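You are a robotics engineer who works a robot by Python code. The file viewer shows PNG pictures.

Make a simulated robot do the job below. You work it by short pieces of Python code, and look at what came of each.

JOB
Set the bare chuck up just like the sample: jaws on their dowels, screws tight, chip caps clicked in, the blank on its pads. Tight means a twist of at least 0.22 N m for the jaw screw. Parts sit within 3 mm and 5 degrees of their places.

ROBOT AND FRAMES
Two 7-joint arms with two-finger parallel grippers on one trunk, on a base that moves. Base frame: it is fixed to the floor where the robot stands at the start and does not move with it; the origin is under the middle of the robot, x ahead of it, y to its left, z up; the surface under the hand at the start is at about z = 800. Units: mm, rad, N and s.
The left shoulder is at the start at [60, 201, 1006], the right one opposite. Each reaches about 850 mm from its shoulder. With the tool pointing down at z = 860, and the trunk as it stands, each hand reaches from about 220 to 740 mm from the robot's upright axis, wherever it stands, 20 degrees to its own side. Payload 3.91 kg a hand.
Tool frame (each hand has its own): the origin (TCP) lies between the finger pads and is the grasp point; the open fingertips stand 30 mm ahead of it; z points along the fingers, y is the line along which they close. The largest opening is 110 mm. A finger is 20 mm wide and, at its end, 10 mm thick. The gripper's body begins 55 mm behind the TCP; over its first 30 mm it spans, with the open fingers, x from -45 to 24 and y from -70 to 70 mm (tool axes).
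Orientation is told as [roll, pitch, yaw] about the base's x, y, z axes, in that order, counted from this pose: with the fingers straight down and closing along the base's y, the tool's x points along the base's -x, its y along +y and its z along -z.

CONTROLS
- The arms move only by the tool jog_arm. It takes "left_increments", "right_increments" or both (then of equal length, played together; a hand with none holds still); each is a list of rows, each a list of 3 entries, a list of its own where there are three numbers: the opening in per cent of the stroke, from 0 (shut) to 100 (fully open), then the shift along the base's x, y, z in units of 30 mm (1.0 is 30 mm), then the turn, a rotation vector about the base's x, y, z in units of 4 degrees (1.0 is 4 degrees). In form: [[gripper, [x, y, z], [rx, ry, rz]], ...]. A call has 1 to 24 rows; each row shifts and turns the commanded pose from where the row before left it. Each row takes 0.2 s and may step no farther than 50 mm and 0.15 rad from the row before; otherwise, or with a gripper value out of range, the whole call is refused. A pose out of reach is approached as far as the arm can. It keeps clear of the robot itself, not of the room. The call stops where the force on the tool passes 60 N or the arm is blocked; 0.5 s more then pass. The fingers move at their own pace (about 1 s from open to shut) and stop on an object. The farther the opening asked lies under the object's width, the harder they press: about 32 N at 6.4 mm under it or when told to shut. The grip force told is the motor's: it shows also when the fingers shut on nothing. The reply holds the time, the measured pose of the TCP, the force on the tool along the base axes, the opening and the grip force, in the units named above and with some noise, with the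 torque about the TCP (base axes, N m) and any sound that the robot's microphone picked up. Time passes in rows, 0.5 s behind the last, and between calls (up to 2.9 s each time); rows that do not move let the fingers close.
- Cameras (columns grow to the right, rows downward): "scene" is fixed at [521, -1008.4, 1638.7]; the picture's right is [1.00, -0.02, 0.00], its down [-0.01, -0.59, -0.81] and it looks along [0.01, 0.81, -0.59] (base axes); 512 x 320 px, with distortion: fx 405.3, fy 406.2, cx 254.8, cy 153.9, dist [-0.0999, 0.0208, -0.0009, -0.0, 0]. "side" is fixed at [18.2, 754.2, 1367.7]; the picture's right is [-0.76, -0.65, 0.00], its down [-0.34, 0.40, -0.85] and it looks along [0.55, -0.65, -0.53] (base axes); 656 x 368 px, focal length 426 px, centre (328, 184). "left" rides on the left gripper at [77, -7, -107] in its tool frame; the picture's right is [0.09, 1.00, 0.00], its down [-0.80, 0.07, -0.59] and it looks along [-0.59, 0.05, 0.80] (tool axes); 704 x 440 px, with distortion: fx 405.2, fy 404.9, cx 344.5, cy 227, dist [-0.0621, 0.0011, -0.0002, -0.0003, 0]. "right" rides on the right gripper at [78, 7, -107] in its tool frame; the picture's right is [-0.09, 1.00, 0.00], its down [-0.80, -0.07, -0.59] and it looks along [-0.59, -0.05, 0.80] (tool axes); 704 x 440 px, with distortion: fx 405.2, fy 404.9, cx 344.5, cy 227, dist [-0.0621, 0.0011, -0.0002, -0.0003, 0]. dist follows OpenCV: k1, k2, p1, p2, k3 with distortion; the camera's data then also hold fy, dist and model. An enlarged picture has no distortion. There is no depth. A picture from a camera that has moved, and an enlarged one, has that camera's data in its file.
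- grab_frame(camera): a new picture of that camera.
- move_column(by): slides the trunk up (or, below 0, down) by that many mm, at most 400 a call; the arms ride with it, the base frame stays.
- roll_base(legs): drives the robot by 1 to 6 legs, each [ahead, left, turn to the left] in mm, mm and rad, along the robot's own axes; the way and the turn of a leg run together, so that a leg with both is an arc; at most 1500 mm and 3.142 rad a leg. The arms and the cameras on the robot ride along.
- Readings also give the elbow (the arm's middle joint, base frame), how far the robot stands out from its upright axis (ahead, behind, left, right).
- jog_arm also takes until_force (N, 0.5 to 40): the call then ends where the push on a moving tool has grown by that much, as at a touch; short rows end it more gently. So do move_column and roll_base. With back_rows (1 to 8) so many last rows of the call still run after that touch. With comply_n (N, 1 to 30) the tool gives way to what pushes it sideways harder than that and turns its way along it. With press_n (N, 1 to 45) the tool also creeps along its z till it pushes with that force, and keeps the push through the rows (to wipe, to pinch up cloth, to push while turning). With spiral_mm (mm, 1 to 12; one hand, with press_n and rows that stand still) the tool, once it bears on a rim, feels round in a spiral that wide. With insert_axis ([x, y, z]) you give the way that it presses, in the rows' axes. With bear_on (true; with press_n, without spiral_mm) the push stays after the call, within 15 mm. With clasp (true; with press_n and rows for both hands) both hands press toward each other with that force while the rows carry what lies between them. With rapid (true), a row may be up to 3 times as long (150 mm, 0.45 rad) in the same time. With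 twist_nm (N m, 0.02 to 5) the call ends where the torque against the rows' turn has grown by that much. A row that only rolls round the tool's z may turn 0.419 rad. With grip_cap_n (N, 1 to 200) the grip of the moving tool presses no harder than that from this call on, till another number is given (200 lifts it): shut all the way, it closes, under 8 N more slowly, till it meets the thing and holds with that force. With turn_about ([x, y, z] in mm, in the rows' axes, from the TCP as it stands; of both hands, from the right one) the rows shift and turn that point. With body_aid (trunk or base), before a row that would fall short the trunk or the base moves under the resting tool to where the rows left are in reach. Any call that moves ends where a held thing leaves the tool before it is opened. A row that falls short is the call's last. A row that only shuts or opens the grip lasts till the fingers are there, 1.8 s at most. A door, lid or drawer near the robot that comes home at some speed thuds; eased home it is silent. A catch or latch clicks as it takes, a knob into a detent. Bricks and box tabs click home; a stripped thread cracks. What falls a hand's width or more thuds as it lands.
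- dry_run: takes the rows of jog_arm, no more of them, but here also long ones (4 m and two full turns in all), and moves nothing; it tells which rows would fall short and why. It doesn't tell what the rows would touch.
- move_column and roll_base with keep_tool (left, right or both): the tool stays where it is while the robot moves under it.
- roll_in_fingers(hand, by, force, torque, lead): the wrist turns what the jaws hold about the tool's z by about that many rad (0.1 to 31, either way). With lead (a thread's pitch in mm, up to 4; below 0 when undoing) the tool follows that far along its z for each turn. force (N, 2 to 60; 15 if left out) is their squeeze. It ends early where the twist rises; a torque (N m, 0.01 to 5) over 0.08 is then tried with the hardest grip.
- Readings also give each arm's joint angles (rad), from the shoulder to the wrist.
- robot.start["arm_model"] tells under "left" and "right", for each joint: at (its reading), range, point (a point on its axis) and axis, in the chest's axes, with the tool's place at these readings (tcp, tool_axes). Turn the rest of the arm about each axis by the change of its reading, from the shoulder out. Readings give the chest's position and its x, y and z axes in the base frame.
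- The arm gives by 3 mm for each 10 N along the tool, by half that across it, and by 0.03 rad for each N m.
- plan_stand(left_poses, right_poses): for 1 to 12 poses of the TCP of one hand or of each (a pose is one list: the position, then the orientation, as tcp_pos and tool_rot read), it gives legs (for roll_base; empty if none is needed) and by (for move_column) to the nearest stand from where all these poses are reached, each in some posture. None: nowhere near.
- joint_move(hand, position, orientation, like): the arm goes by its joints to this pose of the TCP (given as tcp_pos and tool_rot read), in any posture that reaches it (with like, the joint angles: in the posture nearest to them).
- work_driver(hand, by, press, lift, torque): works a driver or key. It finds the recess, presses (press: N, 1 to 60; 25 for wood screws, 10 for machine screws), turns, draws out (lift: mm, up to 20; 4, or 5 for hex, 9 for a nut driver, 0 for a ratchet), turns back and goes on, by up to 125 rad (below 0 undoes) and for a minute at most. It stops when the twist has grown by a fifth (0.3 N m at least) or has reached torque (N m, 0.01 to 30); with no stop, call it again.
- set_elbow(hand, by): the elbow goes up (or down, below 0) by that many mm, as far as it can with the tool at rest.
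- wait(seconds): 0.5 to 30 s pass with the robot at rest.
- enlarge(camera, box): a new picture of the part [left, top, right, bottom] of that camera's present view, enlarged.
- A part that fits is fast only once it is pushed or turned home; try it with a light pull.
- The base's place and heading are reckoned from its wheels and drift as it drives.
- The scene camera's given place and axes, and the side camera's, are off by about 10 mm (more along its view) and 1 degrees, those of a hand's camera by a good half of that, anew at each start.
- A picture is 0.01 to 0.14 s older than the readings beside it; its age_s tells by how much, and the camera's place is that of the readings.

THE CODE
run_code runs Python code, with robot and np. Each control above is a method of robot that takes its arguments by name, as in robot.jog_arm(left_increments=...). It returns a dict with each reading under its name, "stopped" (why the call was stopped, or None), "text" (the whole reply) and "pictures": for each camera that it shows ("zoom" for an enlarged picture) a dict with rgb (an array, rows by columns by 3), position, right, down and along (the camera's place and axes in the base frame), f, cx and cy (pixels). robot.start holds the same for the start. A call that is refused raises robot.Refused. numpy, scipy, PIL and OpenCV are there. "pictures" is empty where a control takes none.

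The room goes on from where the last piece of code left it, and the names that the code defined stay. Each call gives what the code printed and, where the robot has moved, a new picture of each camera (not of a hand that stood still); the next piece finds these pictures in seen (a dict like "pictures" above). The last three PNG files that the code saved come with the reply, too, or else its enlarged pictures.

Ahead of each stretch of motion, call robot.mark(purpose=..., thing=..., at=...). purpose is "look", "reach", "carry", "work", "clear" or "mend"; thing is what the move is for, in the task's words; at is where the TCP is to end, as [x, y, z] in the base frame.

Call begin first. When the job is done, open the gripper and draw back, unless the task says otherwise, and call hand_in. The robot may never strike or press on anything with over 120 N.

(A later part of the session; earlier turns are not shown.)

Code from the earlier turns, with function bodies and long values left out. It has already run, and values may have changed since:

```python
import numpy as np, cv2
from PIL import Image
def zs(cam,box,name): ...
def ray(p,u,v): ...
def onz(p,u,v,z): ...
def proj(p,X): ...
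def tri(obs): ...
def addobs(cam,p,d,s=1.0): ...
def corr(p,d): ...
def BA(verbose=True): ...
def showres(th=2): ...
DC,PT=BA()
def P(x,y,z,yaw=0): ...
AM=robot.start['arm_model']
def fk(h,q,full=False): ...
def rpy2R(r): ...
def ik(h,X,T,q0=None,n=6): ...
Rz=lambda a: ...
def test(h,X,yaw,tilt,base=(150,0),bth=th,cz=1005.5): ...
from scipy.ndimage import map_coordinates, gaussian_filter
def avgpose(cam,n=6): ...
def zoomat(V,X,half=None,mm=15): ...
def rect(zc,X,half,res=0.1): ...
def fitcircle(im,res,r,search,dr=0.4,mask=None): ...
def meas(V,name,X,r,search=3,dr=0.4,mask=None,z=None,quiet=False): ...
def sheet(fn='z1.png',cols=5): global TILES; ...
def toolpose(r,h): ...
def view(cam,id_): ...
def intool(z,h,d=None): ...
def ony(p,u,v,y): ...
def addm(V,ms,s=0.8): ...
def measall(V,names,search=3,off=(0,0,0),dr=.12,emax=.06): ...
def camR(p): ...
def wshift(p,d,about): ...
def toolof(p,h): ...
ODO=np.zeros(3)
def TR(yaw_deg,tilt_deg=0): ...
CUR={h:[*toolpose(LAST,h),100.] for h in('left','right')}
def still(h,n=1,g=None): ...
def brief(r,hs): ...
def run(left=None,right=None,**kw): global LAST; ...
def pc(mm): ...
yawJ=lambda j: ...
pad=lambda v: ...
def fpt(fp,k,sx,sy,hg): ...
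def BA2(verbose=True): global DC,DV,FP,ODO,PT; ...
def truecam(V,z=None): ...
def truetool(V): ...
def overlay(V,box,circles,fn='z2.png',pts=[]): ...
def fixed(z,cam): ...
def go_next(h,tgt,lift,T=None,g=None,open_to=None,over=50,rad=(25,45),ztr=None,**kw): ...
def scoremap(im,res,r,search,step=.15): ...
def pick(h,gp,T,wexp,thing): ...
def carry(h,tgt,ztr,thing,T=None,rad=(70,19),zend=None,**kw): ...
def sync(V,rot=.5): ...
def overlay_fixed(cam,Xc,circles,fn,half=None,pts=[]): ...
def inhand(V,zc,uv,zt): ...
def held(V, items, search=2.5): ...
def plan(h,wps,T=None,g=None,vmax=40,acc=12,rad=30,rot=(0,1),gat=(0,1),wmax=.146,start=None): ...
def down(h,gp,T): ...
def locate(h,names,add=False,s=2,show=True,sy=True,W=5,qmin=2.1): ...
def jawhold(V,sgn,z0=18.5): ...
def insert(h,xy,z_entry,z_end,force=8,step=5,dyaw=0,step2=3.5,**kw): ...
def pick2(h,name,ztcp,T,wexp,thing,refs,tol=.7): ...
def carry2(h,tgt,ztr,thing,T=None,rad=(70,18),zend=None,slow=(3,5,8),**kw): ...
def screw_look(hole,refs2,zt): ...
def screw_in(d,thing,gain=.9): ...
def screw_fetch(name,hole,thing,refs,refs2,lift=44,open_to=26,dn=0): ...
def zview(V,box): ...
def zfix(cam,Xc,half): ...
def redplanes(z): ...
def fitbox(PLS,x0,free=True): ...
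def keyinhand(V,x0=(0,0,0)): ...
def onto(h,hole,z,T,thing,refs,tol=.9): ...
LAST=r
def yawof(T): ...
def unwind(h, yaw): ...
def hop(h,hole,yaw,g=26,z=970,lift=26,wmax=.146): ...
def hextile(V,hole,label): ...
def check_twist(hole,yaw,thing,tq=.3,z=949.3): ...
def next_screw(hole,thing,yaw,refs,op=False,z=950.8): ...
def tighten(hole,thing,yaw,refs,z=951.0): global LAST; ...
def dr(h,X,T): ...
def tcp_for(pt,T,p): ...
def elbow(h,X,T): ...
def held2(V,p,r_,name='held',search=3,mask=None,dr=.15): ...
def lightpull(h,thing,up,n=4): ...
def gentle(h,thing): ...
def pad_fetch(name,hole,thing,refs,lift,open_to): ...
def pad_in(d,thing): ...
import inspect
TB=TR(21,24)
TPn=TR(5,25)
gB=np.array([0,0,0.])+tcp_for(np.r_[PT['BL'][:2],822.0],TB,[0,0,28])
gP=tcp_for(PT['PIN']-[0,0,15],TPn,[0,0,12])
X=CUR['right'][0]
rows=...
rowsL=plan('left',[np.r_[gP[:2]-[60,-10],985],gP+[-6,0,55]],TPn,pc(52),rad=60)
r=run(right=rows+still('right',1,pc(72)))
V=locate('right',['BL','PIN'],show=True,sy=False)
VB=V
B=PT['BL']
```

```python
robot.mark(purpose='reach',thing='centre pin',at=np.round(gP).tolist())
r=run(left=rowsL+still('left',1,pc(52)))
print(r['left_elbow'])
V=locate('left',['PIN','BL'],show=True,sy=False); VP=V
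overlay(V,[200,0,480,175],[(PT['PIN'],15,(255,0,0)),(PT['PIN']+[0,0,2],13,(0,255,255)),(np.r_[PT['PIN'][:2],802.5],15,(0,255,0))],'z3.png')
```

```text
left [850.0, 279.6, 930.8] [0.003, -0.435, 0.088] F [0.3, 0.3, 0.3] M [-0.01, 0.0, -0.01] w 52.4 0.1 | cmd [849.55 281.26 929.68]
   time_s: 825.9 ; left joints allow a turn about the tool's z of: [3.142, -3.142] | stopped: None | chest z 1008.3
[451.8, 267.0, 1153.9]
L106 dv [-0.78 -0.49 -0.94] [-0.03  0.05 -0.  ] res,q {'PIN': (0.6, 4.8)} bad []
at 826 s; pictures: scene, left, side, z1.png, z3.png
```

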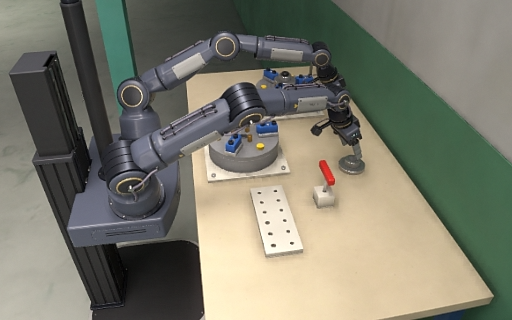

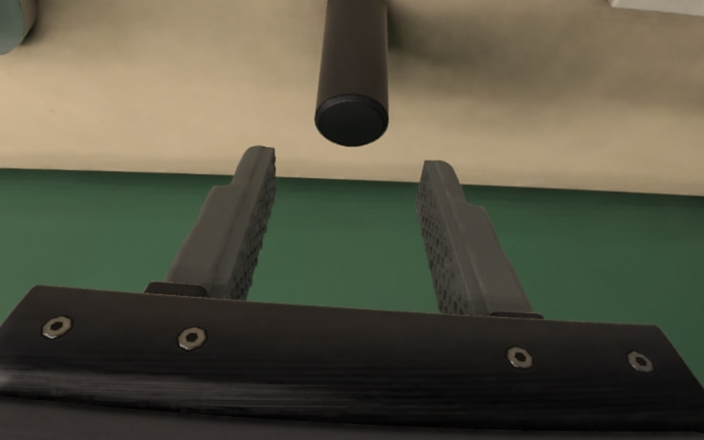

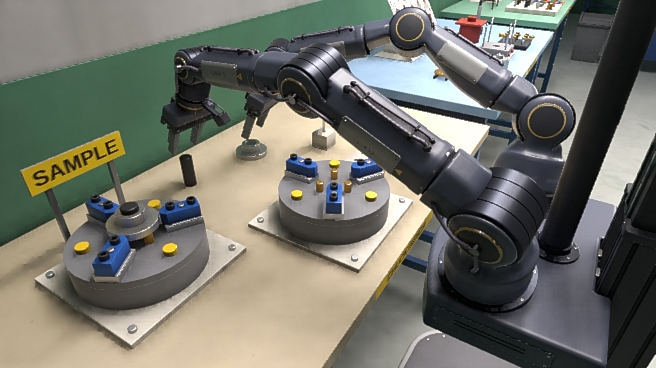

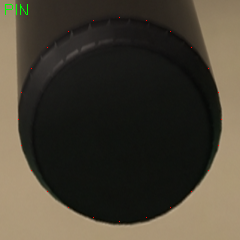

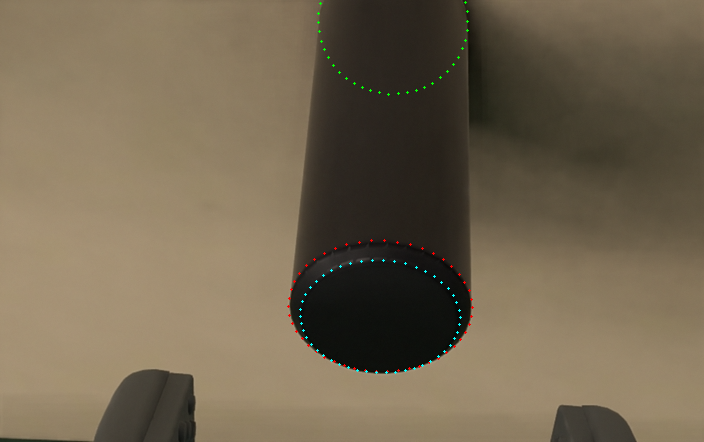

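```python
sync(VP)
robot.mark(purpose='reach',thing='centre pin',at=np.round(gP).tolist())
r=run(left=down('left',gP,TPn)); assert not r['stopped']
V=locate('left',['PIN'],show=True,sy=False); X,Tt=truetool(V)
q=Tt.T@(PT['PIN']-[0,0,15]-X); print('pin in tool',q,X,r['chest_pos'] if 'chest_pos' in r else '')
```

```text
sync left [ 0.07 -0.86  2.62] [3.27 0.08 1.23]
left [853.8, 280.0, 872.9] [0.003, -0.435, 0.088] F [-0.3, -0.5, 0.4] M [0.02, 0.02, 0.0] w 52.4 0.2 | cmd [855.55 281.26 874.68]
   time_s: 827.6 ; left joints allow a turn about the tool's z of: [3.142, -3.142] | stopped: None | chest z 1008.3
L107 dv [-0.1   1.    0.06] [-0.   -0.    0.01] res,q {'PIN': (0.4, 2.4)} bad []
pin in tool [-2.13  1.02 12.61] [853.47 279.98 874.33]
at 828 s; pictures: scene, left, side, z1.png
```

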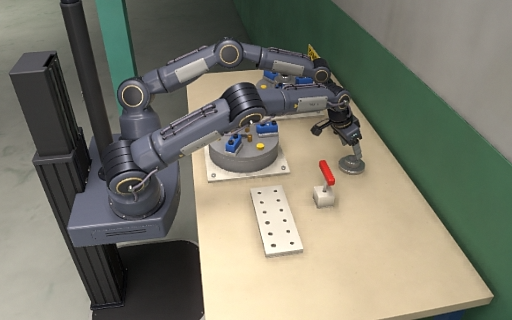

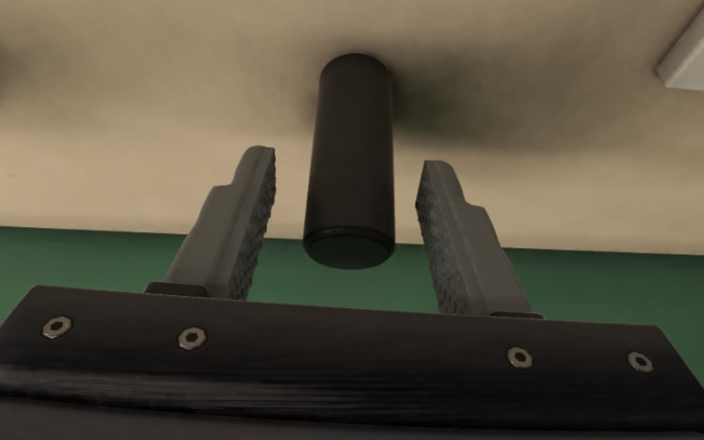

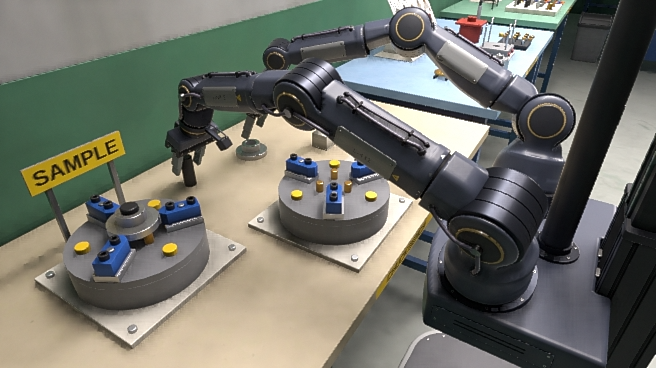

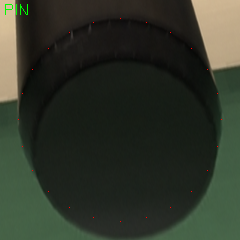

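```python
VP2=V
overlay(V,[170,45,540,280],[(PT['PIN'],15,(255,0,0)),(PT['PIN']+[0,0,2],13,(0,255,255)),(np.r_[PT['PIN'][:2],802.5],15,(0,255,0))],'z3.png')
overlay(V,[280,200,420,288],[(PT['PIN'],15,(255,0,0)),(PT['PIN']+[0,0,2],13,(0,255,255))],'z2.png')
```

```text
at 828 s; pictures: z3.png, z2.png
```

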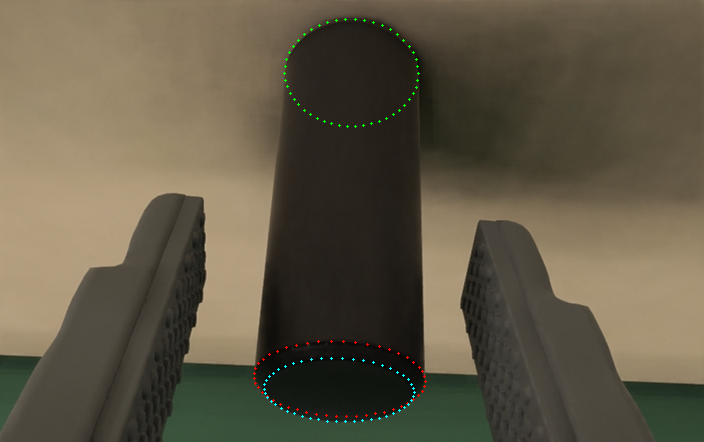

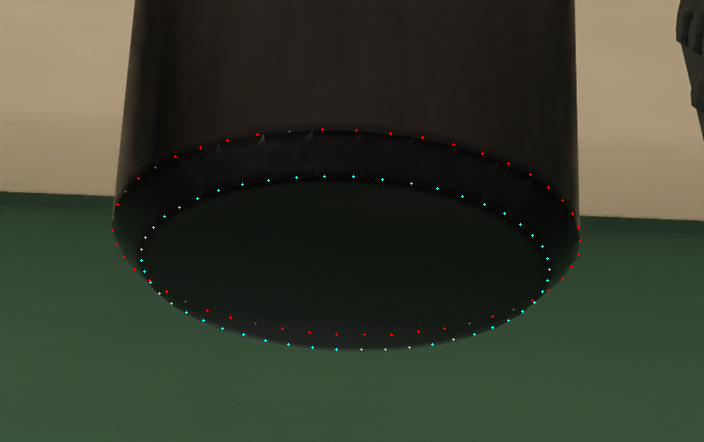

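```python
e=gP-X
r=run(left=[[CUR['left'][2],[e[0]/30*.9,e[1]/30*.9,0],[0,0,0]]]+still('left',1,0))
V=locate('left',['PIN'],show=False,sy=False); X,Tt=truetool(V); VP3=V
print('pin in tool',Tt.T@(PT['PIN']-X),Tt.T@(np.r_[PT['PIN'][:2],800.5]-X),X)
overlay(V,[170,45,540,280],[(PT['PIN'],15,(255,0,0)),(PT['PIN']+[0,0,2],13,(0,255,255)),(np.r_[PT['PIN'][:2],802.5],15,(0,255,0))],'z3.png')
oP=np.r_[PT['O'][:2]+(X-PT['PIN'])[:2],X[2]-800.5+876+30]
print(oP)
rowsC=[[0,[0,0,d_/30],[0,0,0]] for d_ in (3,5,8)]+plan('left',[np.r_[X[:2]-[25,0],1030],np.r_[oP[:2],1030],oP],None,rad=[80,30],start=[X+[0,0,16],CUR['left'][1],0])
print(len(rowsC),robot.dry_run(left_increments=rowsC+[[0,[0,0,-1.5],[0,0,0]]])['text'][:600])
```

```text
left [856.8, 281.0, 872.1] [0.003, -0.431, 0.089] F [-0.2, 0.6, 1.2] M [0.01, -0.01, -0.02] w 29.7 32.0 | cmd [857.42 282.41 874.68]
   time_s: 828.6 ; left joints allow a turn about the tool's z of: [3.142, -3.142] | stopped: None | chest z 1008.4
L108 dv [ 0.  0. -0.] [0. 0. 0.] res,q {} bad ['PIN']
pin in tool [-4.58  0.5  -2.53] [28.31  0.18 68.54] [857.56 280.94 874.59]
[505.29 148.7  980.09]
19 every row is in reach
at 829 s; pictures: scene, left, side, z3.png
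```

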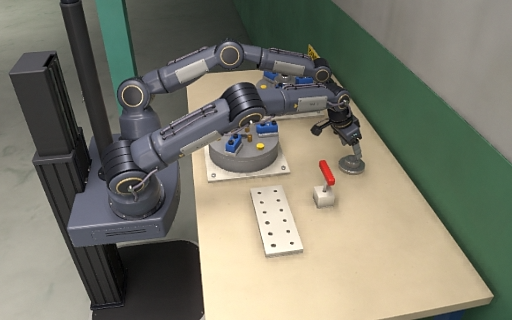

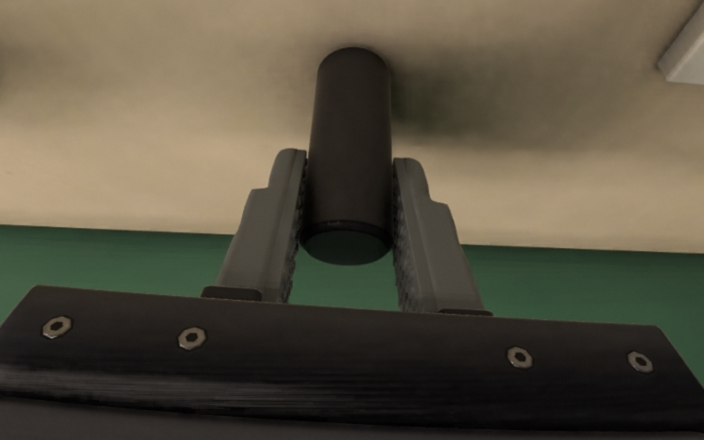

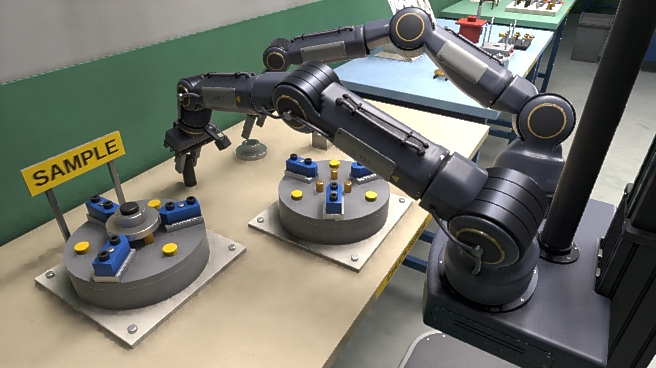

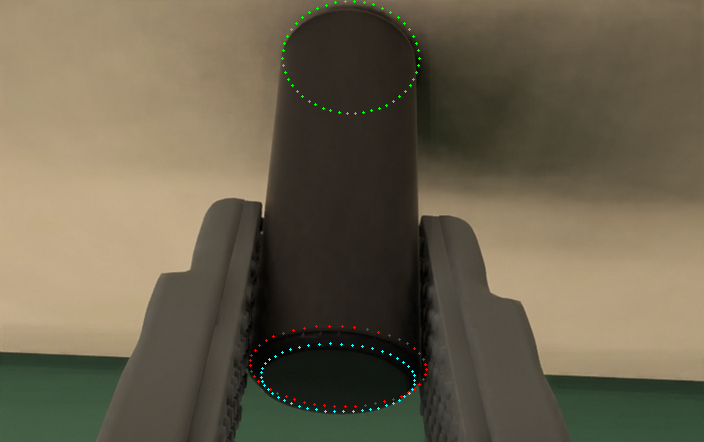

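```python
robot.mark(purpose='carry',thing='centre pin',at=[505,149,935])
r=run(left=rowsC+still('left',1,0))
print(r['left_elbow'])
V=locate('left',['O','Pa','Pb','Pc','kCa','kCb','kCc','hAi','hBi','hCi','hAo','hBo','hCo','pPa','pPb','pPc'],show=True,sy=False); VH=V
X,Tt=truetool(V); print(X)
```

```text
left [796.4, 265.9, 1021.6] [0.001, -0.44, 0.092] F [-0.2, -0.2, -1.2] M [0.03, 0.04, -0.03] w 0.1 24.3 | cmd [ 796.4  265.9 1021.6]
   time_s: 831.0 ; left joints allow a turn about the tool's z of: [3.316, -3.142] ; heard: thud ; stopped in row 10 (left hand): the held thing left the tool; the commanded pose is now the measured one | stopped: stopped in row 10 (left hand): the held thing left the tool; the commanded pose is now the measured one | chest z 1006.6
[393.5, 270.7, 1235.7]
L109 dv [-0. -0. -0.] [0. 0. 0.] res,q {} bad []
[ 794.99  265.06 1022.81]
at 832 s; pictures: scene, left, side
```

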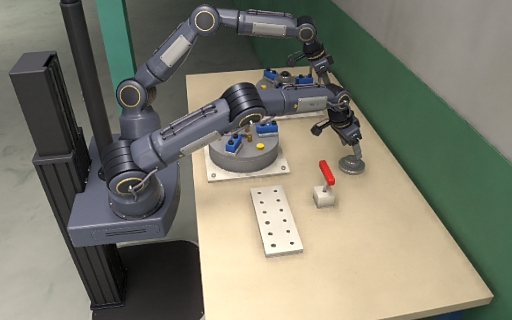

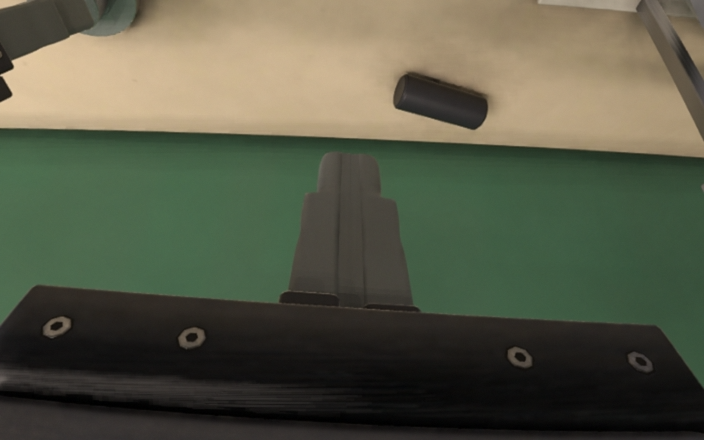

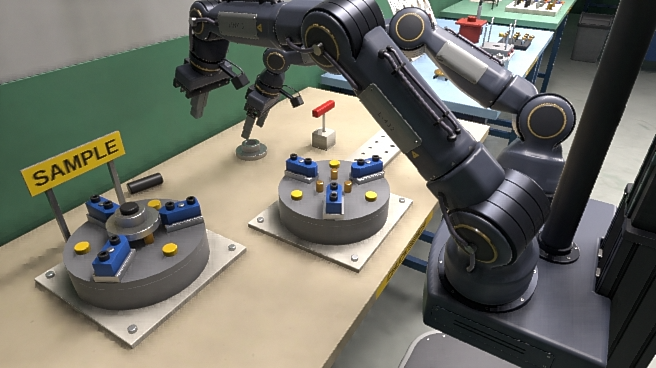

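```python
print(LAST['text'][:1500])
V=view('left','Ldrop')
Image.fromarray(V['rgb']).save('z1.png')
zs('side',[100,150,200,212],'z2.png')
S=view('scene','S1'); Image.fromarray(cv2.resize(S['rgb'],None,fx=2,fy=2)).save('z3.png')
```

```text
time_s: 831.0
left_tcp_pos: [796.4, 265.9, 1021.6]
left_tool_rot: [0.001, -0.44, 0.092]
left_contact_force: [-0.2, -0.2, -1.2]
left_ft_torque: [0.03, 0.04, -0.03]
left_gripper_width: 0.1
left_finger_force: 24.3
left_joint angles: [-0.25, 0.862, -0.124, 0.853, -0.318, 1.051, 0.154]
left_elbow: [393.5, 270.7, 1235.7]
right_tcp_pos: [854.2, 66.9, 894.6]
right_tool_rot: [0.0, -0.413, 0.362]
right_contact_force: [0.9, -0.2, 0.2]
right_ft_torque: [0.01, 0.01, 0.01]
right_gripper_width: 71.8
right_finger_force: 0.1
right_joint angles: [-0.197, 1.18, 0.155, 0.724, -0.583, 0.956, 0.222]
right_elbow: [509.7, -123.6, 1148.2]
left joints allow a turn about the tool's z of: [3.316, -3.142]
trunk travel left (down, up): [-451.0, 139.0]
robot x, y, heading: [117.7, 13.2, 0.15]
stands out: [763.0, 287.0, 288.0, 287.0]
chest position: [125.1, 10.1, 1006.6]
chest axes: [[0.9887, 0.1495, -0.0044], [-0.1495, 0.9888, -0.0003], [0.0043, 0.001, 1.0]]
heard: thud
stopped in row 10 (left hand): the held thing left the tool; the commanded pose is now the measured one
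at 832 s; pictures: z1.png, z2.png, z3.png
```

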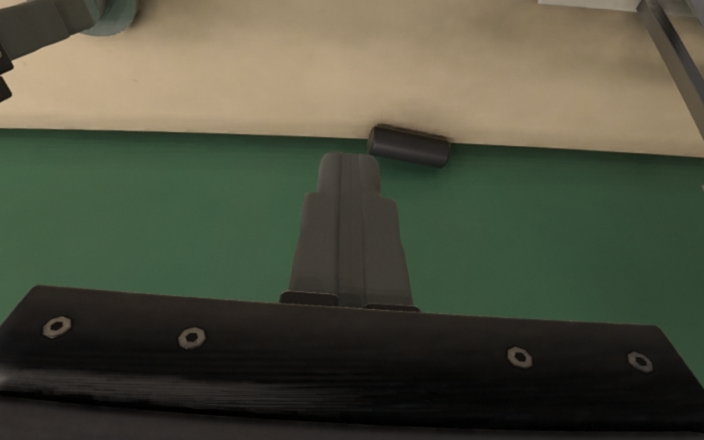

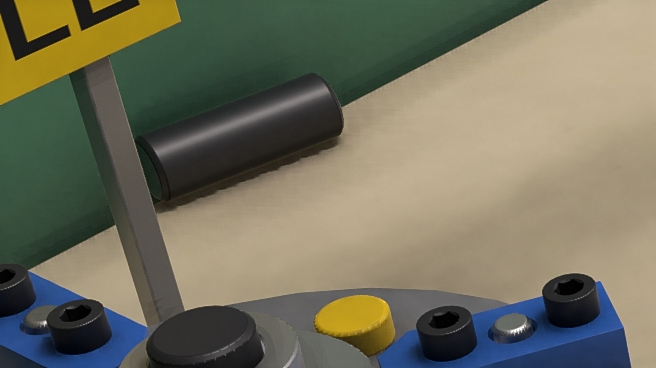

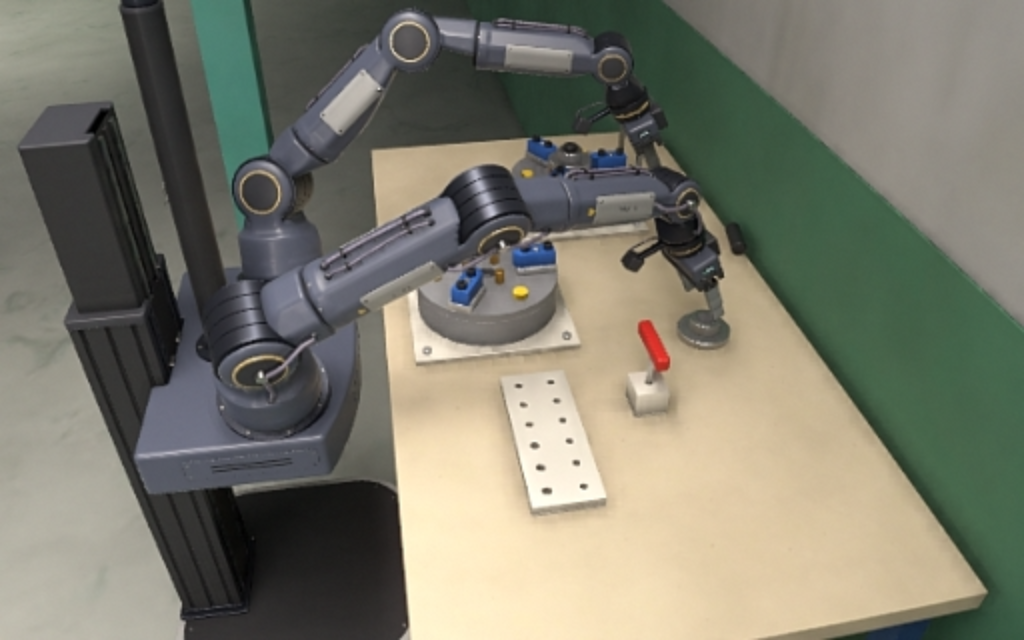

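```python
V=view('left','Ldrop2')
Image.fromarray(V['rgb']).save('z1.png')
S=view('side','S0'); Image.fromarray(cv2.resize(S['rgb'],None,fx=1.6,fy=1.6)).save('z2.png')
S=view('scene','S1'); Image.fromarray(cv2.resize(S['rgb'],None,fx=2,fy=2)).save('z3.png')
```

```text
at 832 s; pictures: z1.png, z2.png, z3.png
```

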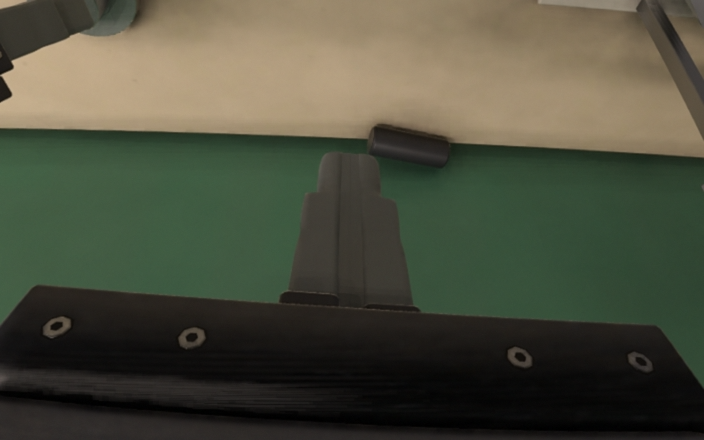

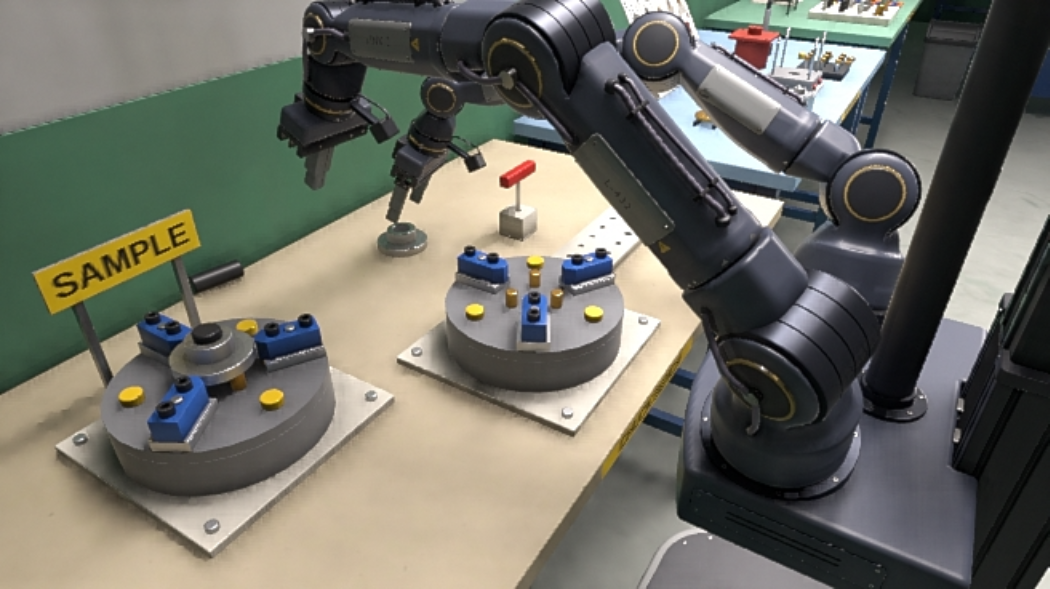

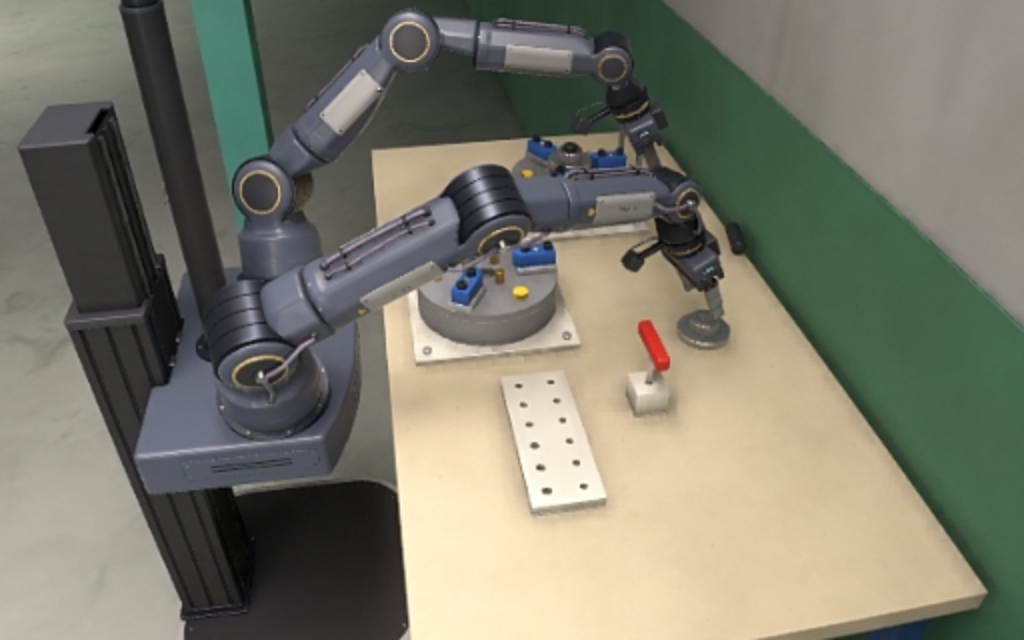

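```python
VD=view('left','Ldrop3')
zL=robot.enlarge(camera='left',box=[350,105,470,180]); print(zL['text'][:300]); zL=dict(zL['pictures']['zoom'])
Image.fromarray(zL['rgb']).save('z1.png')
zs('scene',[340,95,400,140],'z2.png')
VR=view('right','Rdrop'); Image.fromarray(VR['rgb']).save('z3.png')
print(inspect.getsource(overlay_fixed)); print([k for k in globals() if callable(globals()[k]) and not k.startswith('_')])
```

```text
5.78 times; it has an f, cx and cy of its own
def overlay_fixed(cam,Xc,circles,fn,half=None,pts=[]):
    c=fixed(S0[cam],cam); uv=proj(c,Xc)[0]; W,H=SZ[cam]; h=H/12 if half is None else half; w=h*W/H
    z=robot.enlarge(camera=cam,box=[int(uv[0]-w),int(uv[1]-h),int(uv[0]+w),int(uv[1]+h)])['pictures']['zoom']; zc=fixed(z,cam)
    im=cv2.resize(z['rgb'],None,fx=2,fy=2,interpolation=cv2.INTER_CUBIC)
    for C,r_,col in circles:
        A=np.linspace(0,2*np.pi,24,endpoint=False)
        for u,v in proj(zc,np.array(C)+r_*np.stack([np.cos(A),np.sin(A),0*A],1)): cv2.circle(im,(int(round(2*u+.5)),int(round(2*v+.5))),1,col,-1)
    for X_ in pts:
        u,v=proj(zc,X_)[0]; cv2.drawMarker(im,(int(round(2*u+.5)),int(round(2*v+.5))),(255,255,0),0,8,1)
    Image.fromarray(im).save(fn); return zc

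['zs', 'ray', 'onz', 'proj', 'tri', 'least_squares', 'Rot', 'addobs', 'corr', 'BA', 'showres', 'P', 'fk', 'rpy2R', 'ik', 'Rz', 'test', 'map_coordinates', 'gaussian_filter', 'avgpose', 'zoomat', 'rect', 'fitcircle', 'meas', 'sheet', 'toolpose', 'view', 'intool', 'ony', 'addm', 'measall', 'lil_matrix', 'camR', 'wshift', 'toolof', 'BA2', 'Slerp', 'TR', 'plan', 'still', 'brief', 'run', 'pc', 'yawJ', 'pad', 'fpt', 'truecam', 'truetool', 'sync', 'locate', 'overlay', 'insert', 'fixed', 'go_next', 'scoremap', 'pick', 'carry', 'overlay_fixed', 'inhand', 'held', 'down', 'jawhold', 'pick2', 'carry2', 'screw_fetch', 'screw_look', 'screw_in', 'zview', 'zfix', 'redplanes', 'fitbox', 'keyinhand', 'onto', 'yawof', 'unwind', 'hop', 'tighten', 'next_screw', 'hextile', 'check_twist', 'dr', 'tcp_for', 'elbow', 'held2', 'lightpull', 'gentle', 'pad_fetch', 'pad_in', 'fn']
at 832 s; pictures: z1.png, z2.png, z3.png
```

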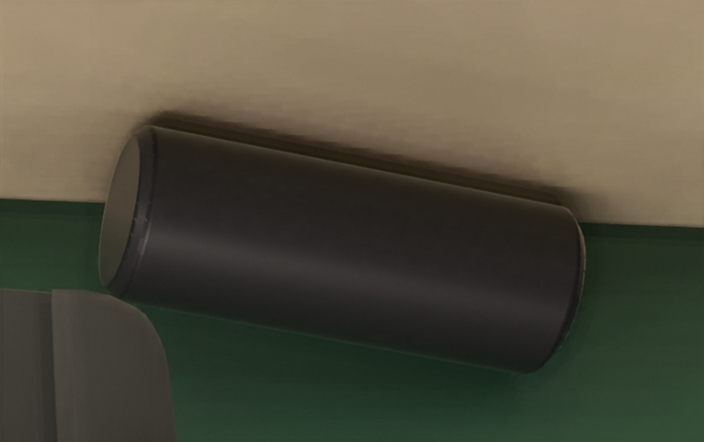

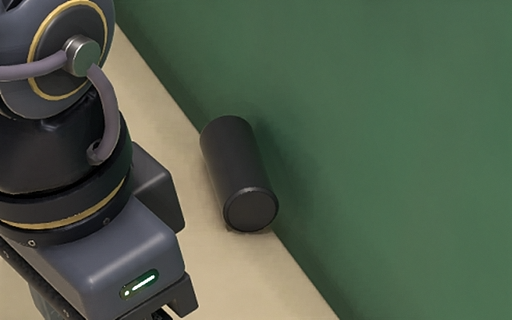

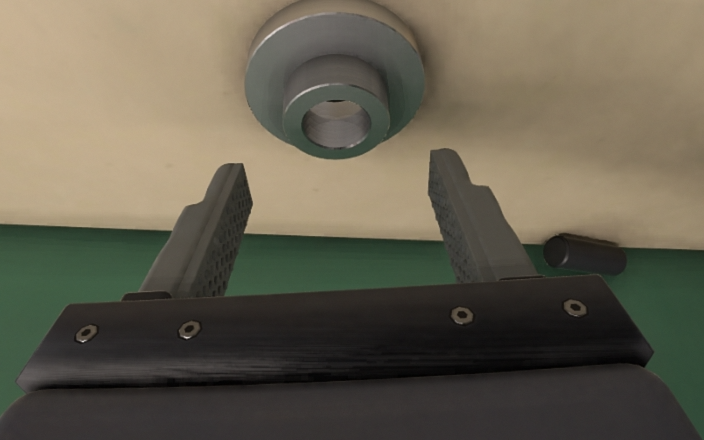

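```python
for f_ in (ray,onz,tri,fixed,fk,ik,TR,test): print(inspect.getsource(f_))
zc=dict(zL)
for k in('position','right','down','along'): zc[k]=VD[k]
zc=truecam(VD,zc)
print('edge',onz(zc,(10,200),800.5),onz(zc,(700,227),800.5))
VDc=truecam(VD); print(onz(VDc,(5,128),800.5),onz(VDc,(700,157),800.5))
print('pin ends',onz(zc,(119,211),815.5),onz(zc,(552,290),815.5))
VRc=truecam(VR); print('R edge',onz(VRc,(5,224),800.5),onz(VRc,(340,236),800.5),onz(VRc,(700,249),800.5), 'pin',onz(VRc,(556,251),815.5))
```

```text
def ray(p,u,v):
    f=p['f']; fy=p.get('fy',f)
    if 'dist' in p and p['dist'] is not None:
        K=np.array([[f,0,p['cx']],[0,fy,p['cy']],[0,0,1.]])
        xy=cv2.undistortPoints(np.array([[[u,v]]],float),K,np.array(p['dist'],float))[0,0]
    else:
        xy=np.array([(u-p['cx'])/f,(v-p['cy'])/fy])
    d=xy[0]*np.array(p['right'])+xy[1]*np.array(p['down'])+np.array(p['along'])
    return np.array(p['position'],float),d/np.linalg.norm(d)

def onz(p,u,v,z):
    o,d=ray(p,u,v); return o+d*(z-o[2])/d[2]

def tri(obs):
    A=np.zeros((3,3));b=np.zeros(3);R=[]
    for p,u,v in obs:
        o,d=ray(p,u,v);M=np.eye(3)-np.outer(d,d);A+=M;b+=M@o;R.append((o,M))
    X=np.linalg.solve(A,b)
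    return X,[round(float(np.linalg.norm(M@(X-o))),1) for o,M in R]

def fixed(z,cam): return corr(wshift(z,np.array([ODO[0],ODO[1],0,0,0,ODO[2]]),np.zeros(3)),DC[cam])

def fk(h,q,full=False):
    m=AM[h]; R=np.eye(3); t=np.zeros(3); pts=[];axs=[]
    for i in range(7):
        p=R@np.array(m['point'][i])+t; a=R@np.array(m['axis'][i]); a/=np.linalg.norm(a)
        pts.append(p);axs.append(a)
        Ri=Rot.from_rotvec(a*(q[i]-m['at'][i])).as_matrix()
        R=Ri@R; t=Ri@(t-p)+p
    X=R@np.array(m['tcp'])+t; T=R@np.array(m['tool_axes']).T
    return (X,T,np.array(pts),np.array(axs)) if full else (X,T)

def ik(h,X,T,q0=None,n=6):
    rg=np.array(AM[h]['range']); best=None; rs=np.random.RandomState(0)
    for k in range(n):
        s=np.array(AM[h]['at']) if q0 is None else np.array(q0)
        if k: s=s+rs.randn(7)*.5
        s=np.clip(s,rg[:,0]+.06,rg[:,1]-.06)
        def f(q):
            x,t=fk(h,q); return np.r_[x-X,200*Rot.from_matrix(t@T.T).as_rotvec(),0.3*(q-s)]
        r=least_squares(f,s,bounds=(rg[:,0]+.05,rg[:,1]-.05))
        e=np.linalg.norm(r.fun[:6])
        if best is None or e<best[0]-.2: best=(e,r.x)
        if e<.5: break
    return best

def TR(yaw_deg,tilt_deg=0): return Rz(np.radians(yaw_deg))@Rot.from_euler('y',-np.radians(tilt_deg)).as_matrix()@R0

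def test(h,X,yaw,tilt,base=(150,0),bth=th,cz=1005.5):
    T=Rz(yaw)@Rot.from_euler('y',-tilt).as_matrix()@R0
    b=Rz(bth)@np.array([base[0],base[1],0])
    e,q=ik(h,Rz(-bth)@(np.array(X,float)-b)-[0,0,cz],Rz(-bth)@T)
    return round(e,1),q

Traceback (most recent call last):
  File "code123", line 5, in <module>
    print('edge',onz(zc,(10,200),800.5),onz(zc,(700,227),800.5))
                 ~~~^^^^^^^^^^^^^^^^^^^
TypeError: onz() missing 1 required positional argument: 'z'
at 832 s; pictures: none, as the robot has not moved
```

```python
print('edge',onz(zc,10,200,800.5),onz(zc,700,227,800.5))
VDc=truecam(VD); print(onz(VDc,5,128,800.5),onz(VDc,700,157,800.5))
print('pin ends',onz(zc,119,211,815.5),onz(zc,552,290,815.5))
VRc=truecam(VR); print('R edge',onz(VRc,5,224,800.5),onz(VRc,340,236,800.5),onz(VRc,700,249,800.5), 'pin',onz(VRc,556,251,815.5))
Sc=fixed(view('scene','S1'),'scene'); Sd=fixed(view('side','S0'),'side')
print('table corners',onz(Sc,493,297,800.5),onz(Sc,186,75,800.5),onz(Sc,200,310,800.5))
# wall: green/white border seen from both fixed cameras
def plane(c,a,b):
    o,d1=ray(c,*a); _,d2=ray(c,*b); n=np.cross(d1,d2); n/=np.linalg.norm(n); return n,n@o
def border(S,c,cols,r0,r1):
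    im=S['rgb'].astype(float); g=im[...,1]-im[...,0]; out=[]
    for u in cols:
        a,b=r0(u),r1(u); col=gaussian_filter(g[a:b,u-1:u+2].mean(1),1); out.append((u,a+np.argmax(np.gradient(col))))
    return out
S1=view('scene','S1'); S0_=view('side','S0')
b1=border(S1,Sc,[350,400,450,500],lambda u:max(0,int((u-330)*.9-25)),lambda u:int((u-330)*.9+25)); b2=border(S0_,Sd,[10,60,110,160],lambda u:int(84-u*.22-15),lambda u:int(84-u*.22+15)); print(b1,b2)
n1,d1=plane(Sc,b1[0],b1[-1]); n2,d2=plane(Sd,b2[0],b2[-1])
for y in (0,350,700): print(y,np.linalg.solve(np.array([n1,n2,[0,1,0]]),[d1,d2,y]))
for h in ('left',): 
    m=AM[h]; print({k:np.round(np.array(v),2).tolist() for k,v in m.items()})
```

```text
edge [1010.47  296.77  800.5 ] [990.75 419.27 800.5 ]
[1070.04  -84.6   800.5 ] [950.68 671.91 800.5 ]
pin ends [991.95 313.01 815.5 ] [995.89 392.36 815.5 ]
R edge [1075.99 -147.02  800.5 ] [1033.02  124.42  800.5 ] [975.2  506.44 800.5 ] pin [989.79 315.38 815.5 ]
table corners [1120.35 -445.76  800.5 ] [228.96 790.54 800.5 ] [ 410.3  -457.58  800.5 ]
[(350, np.int64(17)), (400, np.int64(61)), (450, np.int64(106)), (500, np.int64(153))] [(10, np.int64(81)), (60, np.int64(68)), (110, np.int64(55)), (160, np.int64(42))]
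0 [1076.36    0.   1099.51]
350 [1022.24  350.   1099.9 ]
700 [ 968.13  700.   1100.3 ]
Traceback (most recent call last):
  File "code124", line 20, in <module>
    m=AM[h]; print({k:np.round(np.array(v),2).tolist() for k,v in m.items()})
                      ~~~~~~~~^^^^^^^^^^^^^^^
numpy._core._exceptions._UFuncOutputCastingError: Cannot cast ufunc 'multiply' output from dtype('float64') to dtype('bool') with casting rule 'same_kind'
at 832 s; pictures: none, as the robot has not moved
```

```python
m=AM['left']
for k,v in m.items(): print(k, v if not isinstance(v,list) else np.round(np.array(v,float),2).tolist())
PC=np.array([993.9,352.7,815.5])
CUR['left'][1]=toolpose(LAST,'left')[1]
for tilt in (40,45,50,55,60):
    T=TR(-2.9,tilt); X=tcp_for(PC,T,[0,0,20]); print(tilt,X)
    try: print('   ',dr('left',X,T))
    except Exception as e: print(e)
```

```text
at [-0.42, 0.35, -0.06, 1.43, -0.31, 1.49, 0.41]
range [[-2.25, 2.25], [-1.47, 2.06], [-2.57, 2.57], [0.03, 2.65], [-2.86, 2.86], [-2.01, 2.01], [-3.0, 3.0]]
point [[58.8, 146.3, -150.9], [58.5, 201.5, 0.3], [90.0, 221.1, 94.7], [163.3, 266.8, 314.9], [254.8, 227.4, 307.5], [449.1, 143.6, 291.7], [449.3, 143.6, 221.7]]
axis [[-0.0, 0.34, 0.94], [0.4, 0.86, -0.31], [-0.31, -0.19, -0.93], [0.36, 0.88, -0.3], [-0.92, 0.39, 0.07], [0.4, 0.92, 0.0], [-0.0, 0.0, 1.0]]
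slides [0.0, 0.0, 0.0, 0.0, 0.0, 0.0, 0.0]
tcp [449.6, 143.6, 86.7]
tool_axes [[-1.0, 0.0, -0.0], [0.0, 1.0, -0.0], [0.0, -0.0, -1.0]]
40 [981.06 353.35 830.82]
    left hand would fall short: row 3, 4 (row 3: joint 4 at its end (1 is at the shoulder); short by 36.0 mm and 0.035 rad; no clear posture reaches the last pose from here; it does with the base 200.0 mm ahead and 0.0 to the left; wi
45 [979.78 353.42 829.64]
    left hand would fall short: row 3, 4 (row 3: joint 4 at its end (1 is at the shoulder); short by 13.0 mm and 0.017 rad; no clear posture reaches the last pose from here; it does with the base 100.0 mm ahead and 0.0 to the left; wi
50 [978.6  353.48 828.36]
    left hand would fall short: row 4 (row 4: joint 4 at its end (1 is at the shoulder); short by 60.0 mm and 0.087 rad; no clear posture reaches the last pose from here; it does with the base 100.0 mm ahead and 0.0 to the left; with 
55 [977.54 353.53 826.97]
    left hand would fall short: row 4 (row 4: joint 4 at its end (1 is at the shoulder); short by 43.0 mm and 0.087 rad; no clear posture reaches the last pose from here; it does with the base 100.0 mm ahead and 0.0 to the left; with 
60 [976.6  353.58 825.5 ]
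    left hand would fall short: row 4 (row 4: joint 4 at its end (1 is at the shoulder); short by 28.0 mm and 0.052 rad; no clear posture reaches the last pose from here; it does with the base 100.0 mm ahead and 0.0 to the left; with
at 832 s; pictures: scene, side
```

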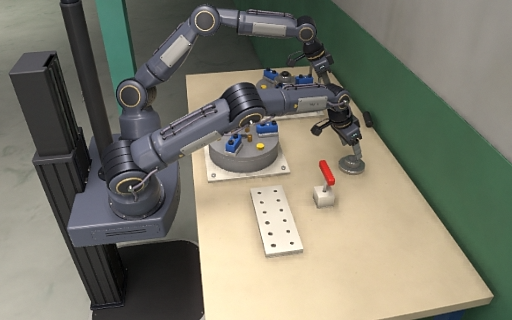

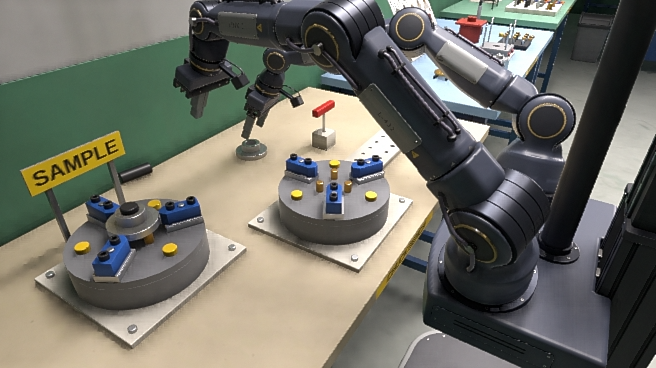

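```python
def zgrab(cam,box,fn,s=2):
    z=robot.enlarge(camera=cam,box=box)['pictures']['zoom']; zc_=fixed(z,cam)
    Image.fromarray(cv2.resize(z['rgb'],None,fx=s,fy=s,interpolation=cv2.INTER_CUBIC)).save(fn); return zc_
zS=zgrab('scene',[40,120,360,320],'z1.png'); zD=zgrab('side',[330,185,656,368],'z2.png',1.6)
print(robot.plan_stand(left_poses=[[*tcp_for(PC,TR(-2.9,45),[0,0,20]),0,-np.radians(45),np.radians(-2.9)]]))
```

```text
{'stopped': None, 'text': 'legs: [[150.0, 0.0, 0.0], [0.0, 0.0, -0.262]]\nby: -100.0', 'legs': [[150.0, 0.0, 0.0], [0.0, 0.0, -0.262]], 'by': -100.0, 'pictures': {}}
at 832 s; pictures: scene, side, z1.png, z2.png
```

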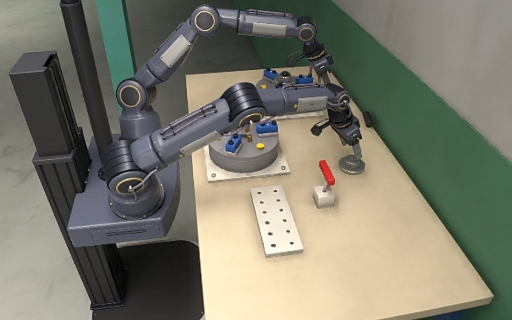

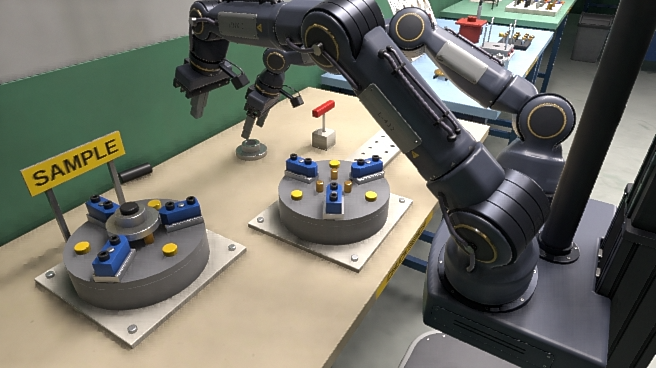

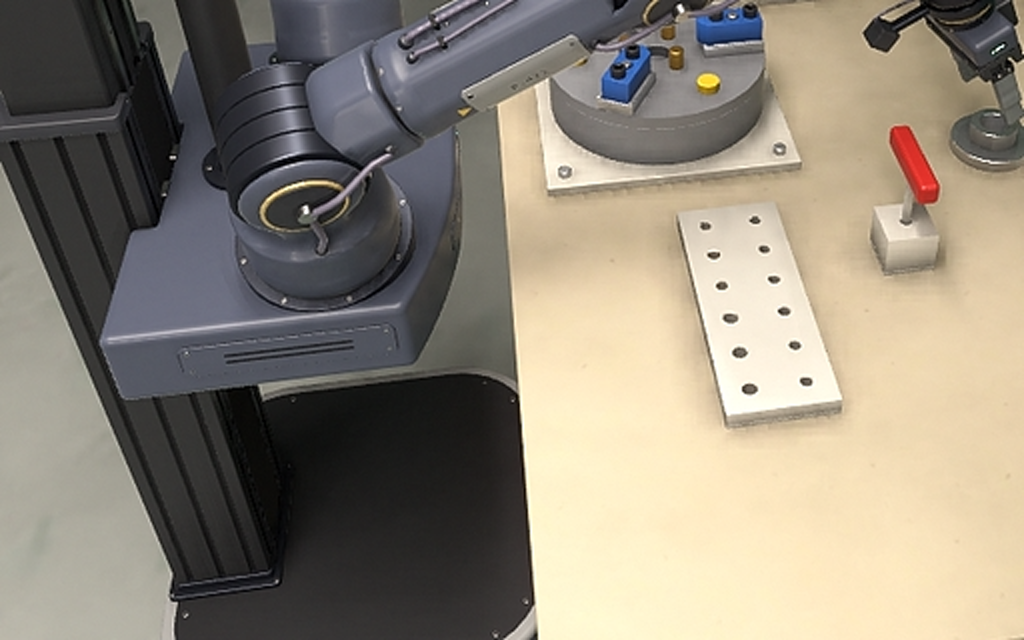

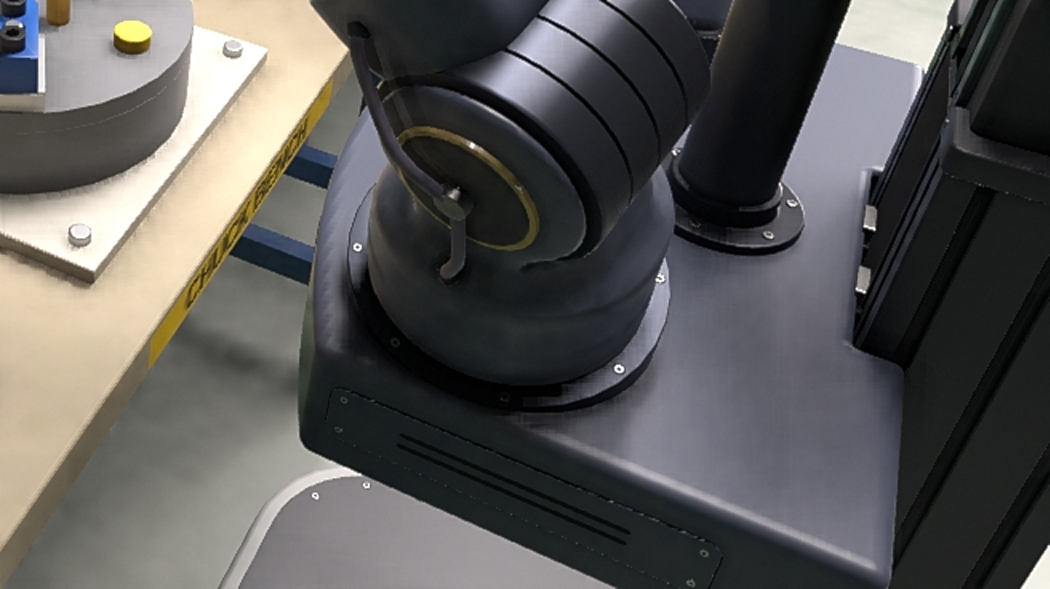

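```python
Rb=Rz(.15); ob=np.array([121.,10,0])
def tob(c,mirror=False):
    q=dict(c); M=np.diag([1,-1 if mirror else 1,1])@Rb.T
    q['position']=M@(c['position']-ob)
    for k in('right','down','along'): q[k]=M@c[k]
    return q
a_=tob(zS,True); b_=tob(zD)
for nm,p,q in (('front top',(405,322),(320,345)),('front bot',(415,362),(303,445)),('rear top',(104,340),(900,490)),('rear bot',(122,400),(885,590))):
    print(nm,tri([(a_,p[0]/2,p[1]/2),(b_,q[0]/1.6,q[1]/1.6)]))
a0=tob(zS)
for z in (830,840,850):
    print(z,[np.round(onz(a0,u/2,v/2,z)[:2]).tolist() for u,v in ((405,322),(430,265),(448,215),(456,170),(456,135))])
for z in (760,770,780):
    print(z,[np.round(onz(a0,u/2,v/2,z)[:2]).tolist() for u,v in ((415,362),(440,310),(457,270),(462,230),(462,190))])
print('bench edge',[np.round(onz(a0,u/2,v/2,800.5)[:2]).tolist() for u,v in ((537,636),(516,340),(497,100))])
print('base',[np.round(onz(a0,u/2,v/2,z)).tolist() for z in (200,250,300) for u,v in ((515,385),(530,610))])
print('chuck plate',[np.round(onz(a0,u/2,v/2,812)).tolist() for u,v in ((548,190),(800,160))],np.round(onz(b_,95/1.6,275/1.6,812)))
```

```text
front top (array([130.78, 228.97, 829.54]), [8.4, 8.4])
front bot (array([130.65, 221.02, 756.02]), [0.0, 0.0])
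rear top (array([-107.87,  259.12,  894.66]), [19.7, 19.7])
rear bot (array([-138.54,  196.54,  764.43]), [26.1, 26.1])
830 [[131.0, -241.0], [153.0, -171.0], [171.0, -102.0], [179.0, -33.0], [180.0, 26.0]]
840 [[133.0, -251.0], [154.0, -182.0], [172.0, -114.0], [180.0, -46.0], [181.0, 13.0]]
850 [[134.0, -261.0], [156.0, -193.0], [173.0, -126.0], [181.0, -58.0], [182.0, -0.0]]
760 [[131.0, -225.0], [155.0, -161.0], [172.0, -107.0], [178.0, -47.0], [179.0, 19.0]]
770 [[133.0, -234.0], [156.0, -171.0], [173.0, -118.0], [179.0, -58.0], [180.0, 6.0]]
780 [[134.0, -243.0], [157.0, -181.0], [174.0, -128.0], [180.0, -70.0], [181.0, -6.0]]
bench edge [[226.0, -541.0], [227.0, -251.0], [225.0, 124.0]]
base [[203.0, 230.0, 200.0], [202.0, -142.0, 200.0], [205.0, 185.0, 250.0], [204.0, -173.0, 250.0], [206.0, 141.0, 300.0], [206.0, -205.0, 300.0]]
chuck plate [[271.0, -59.0, 812.0], [538.0, -53.0, 812.0]] [266. 217. 812.]
at 832 s; pictures: none, as the robot has not moved
```

```python
zD=zgrab('side',[0,120,180,290],'z1.png',2)
Image.fromarray(cv2.resize(seen['side']['rgb'],None,fx=1,fy=1)).save('z2.png') if False else None
Sd=fixed(view('side','S0'),'side')
print('sign post (left cam)',onz(VDc,650,8,812),'plate corner',onz(VDc,637,10,801),onz(VDc,540,4,801))
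XR=toolpose(LAST,'right')[0]; CUR['right'][0]=XR
rowsR=plan('right',[XR+[-25,-5,125],[544,-312,1020]],TR(-5,5),rad=70,rot=(.15,1))
print(len(rowsR),robot.dry_run(right_increments=rowsR)['text'][:300])
print(ODO)
```

```text
sign post (left cam) [812.48 473.82 812.  ] plate corner [821.44 474.87 801.  ] [834.37 403.36 801.  ]
18 every row is in reach
[-0.93  0.82 -0.  ]
at 832 s; pictures: scene, side, z1.png
```

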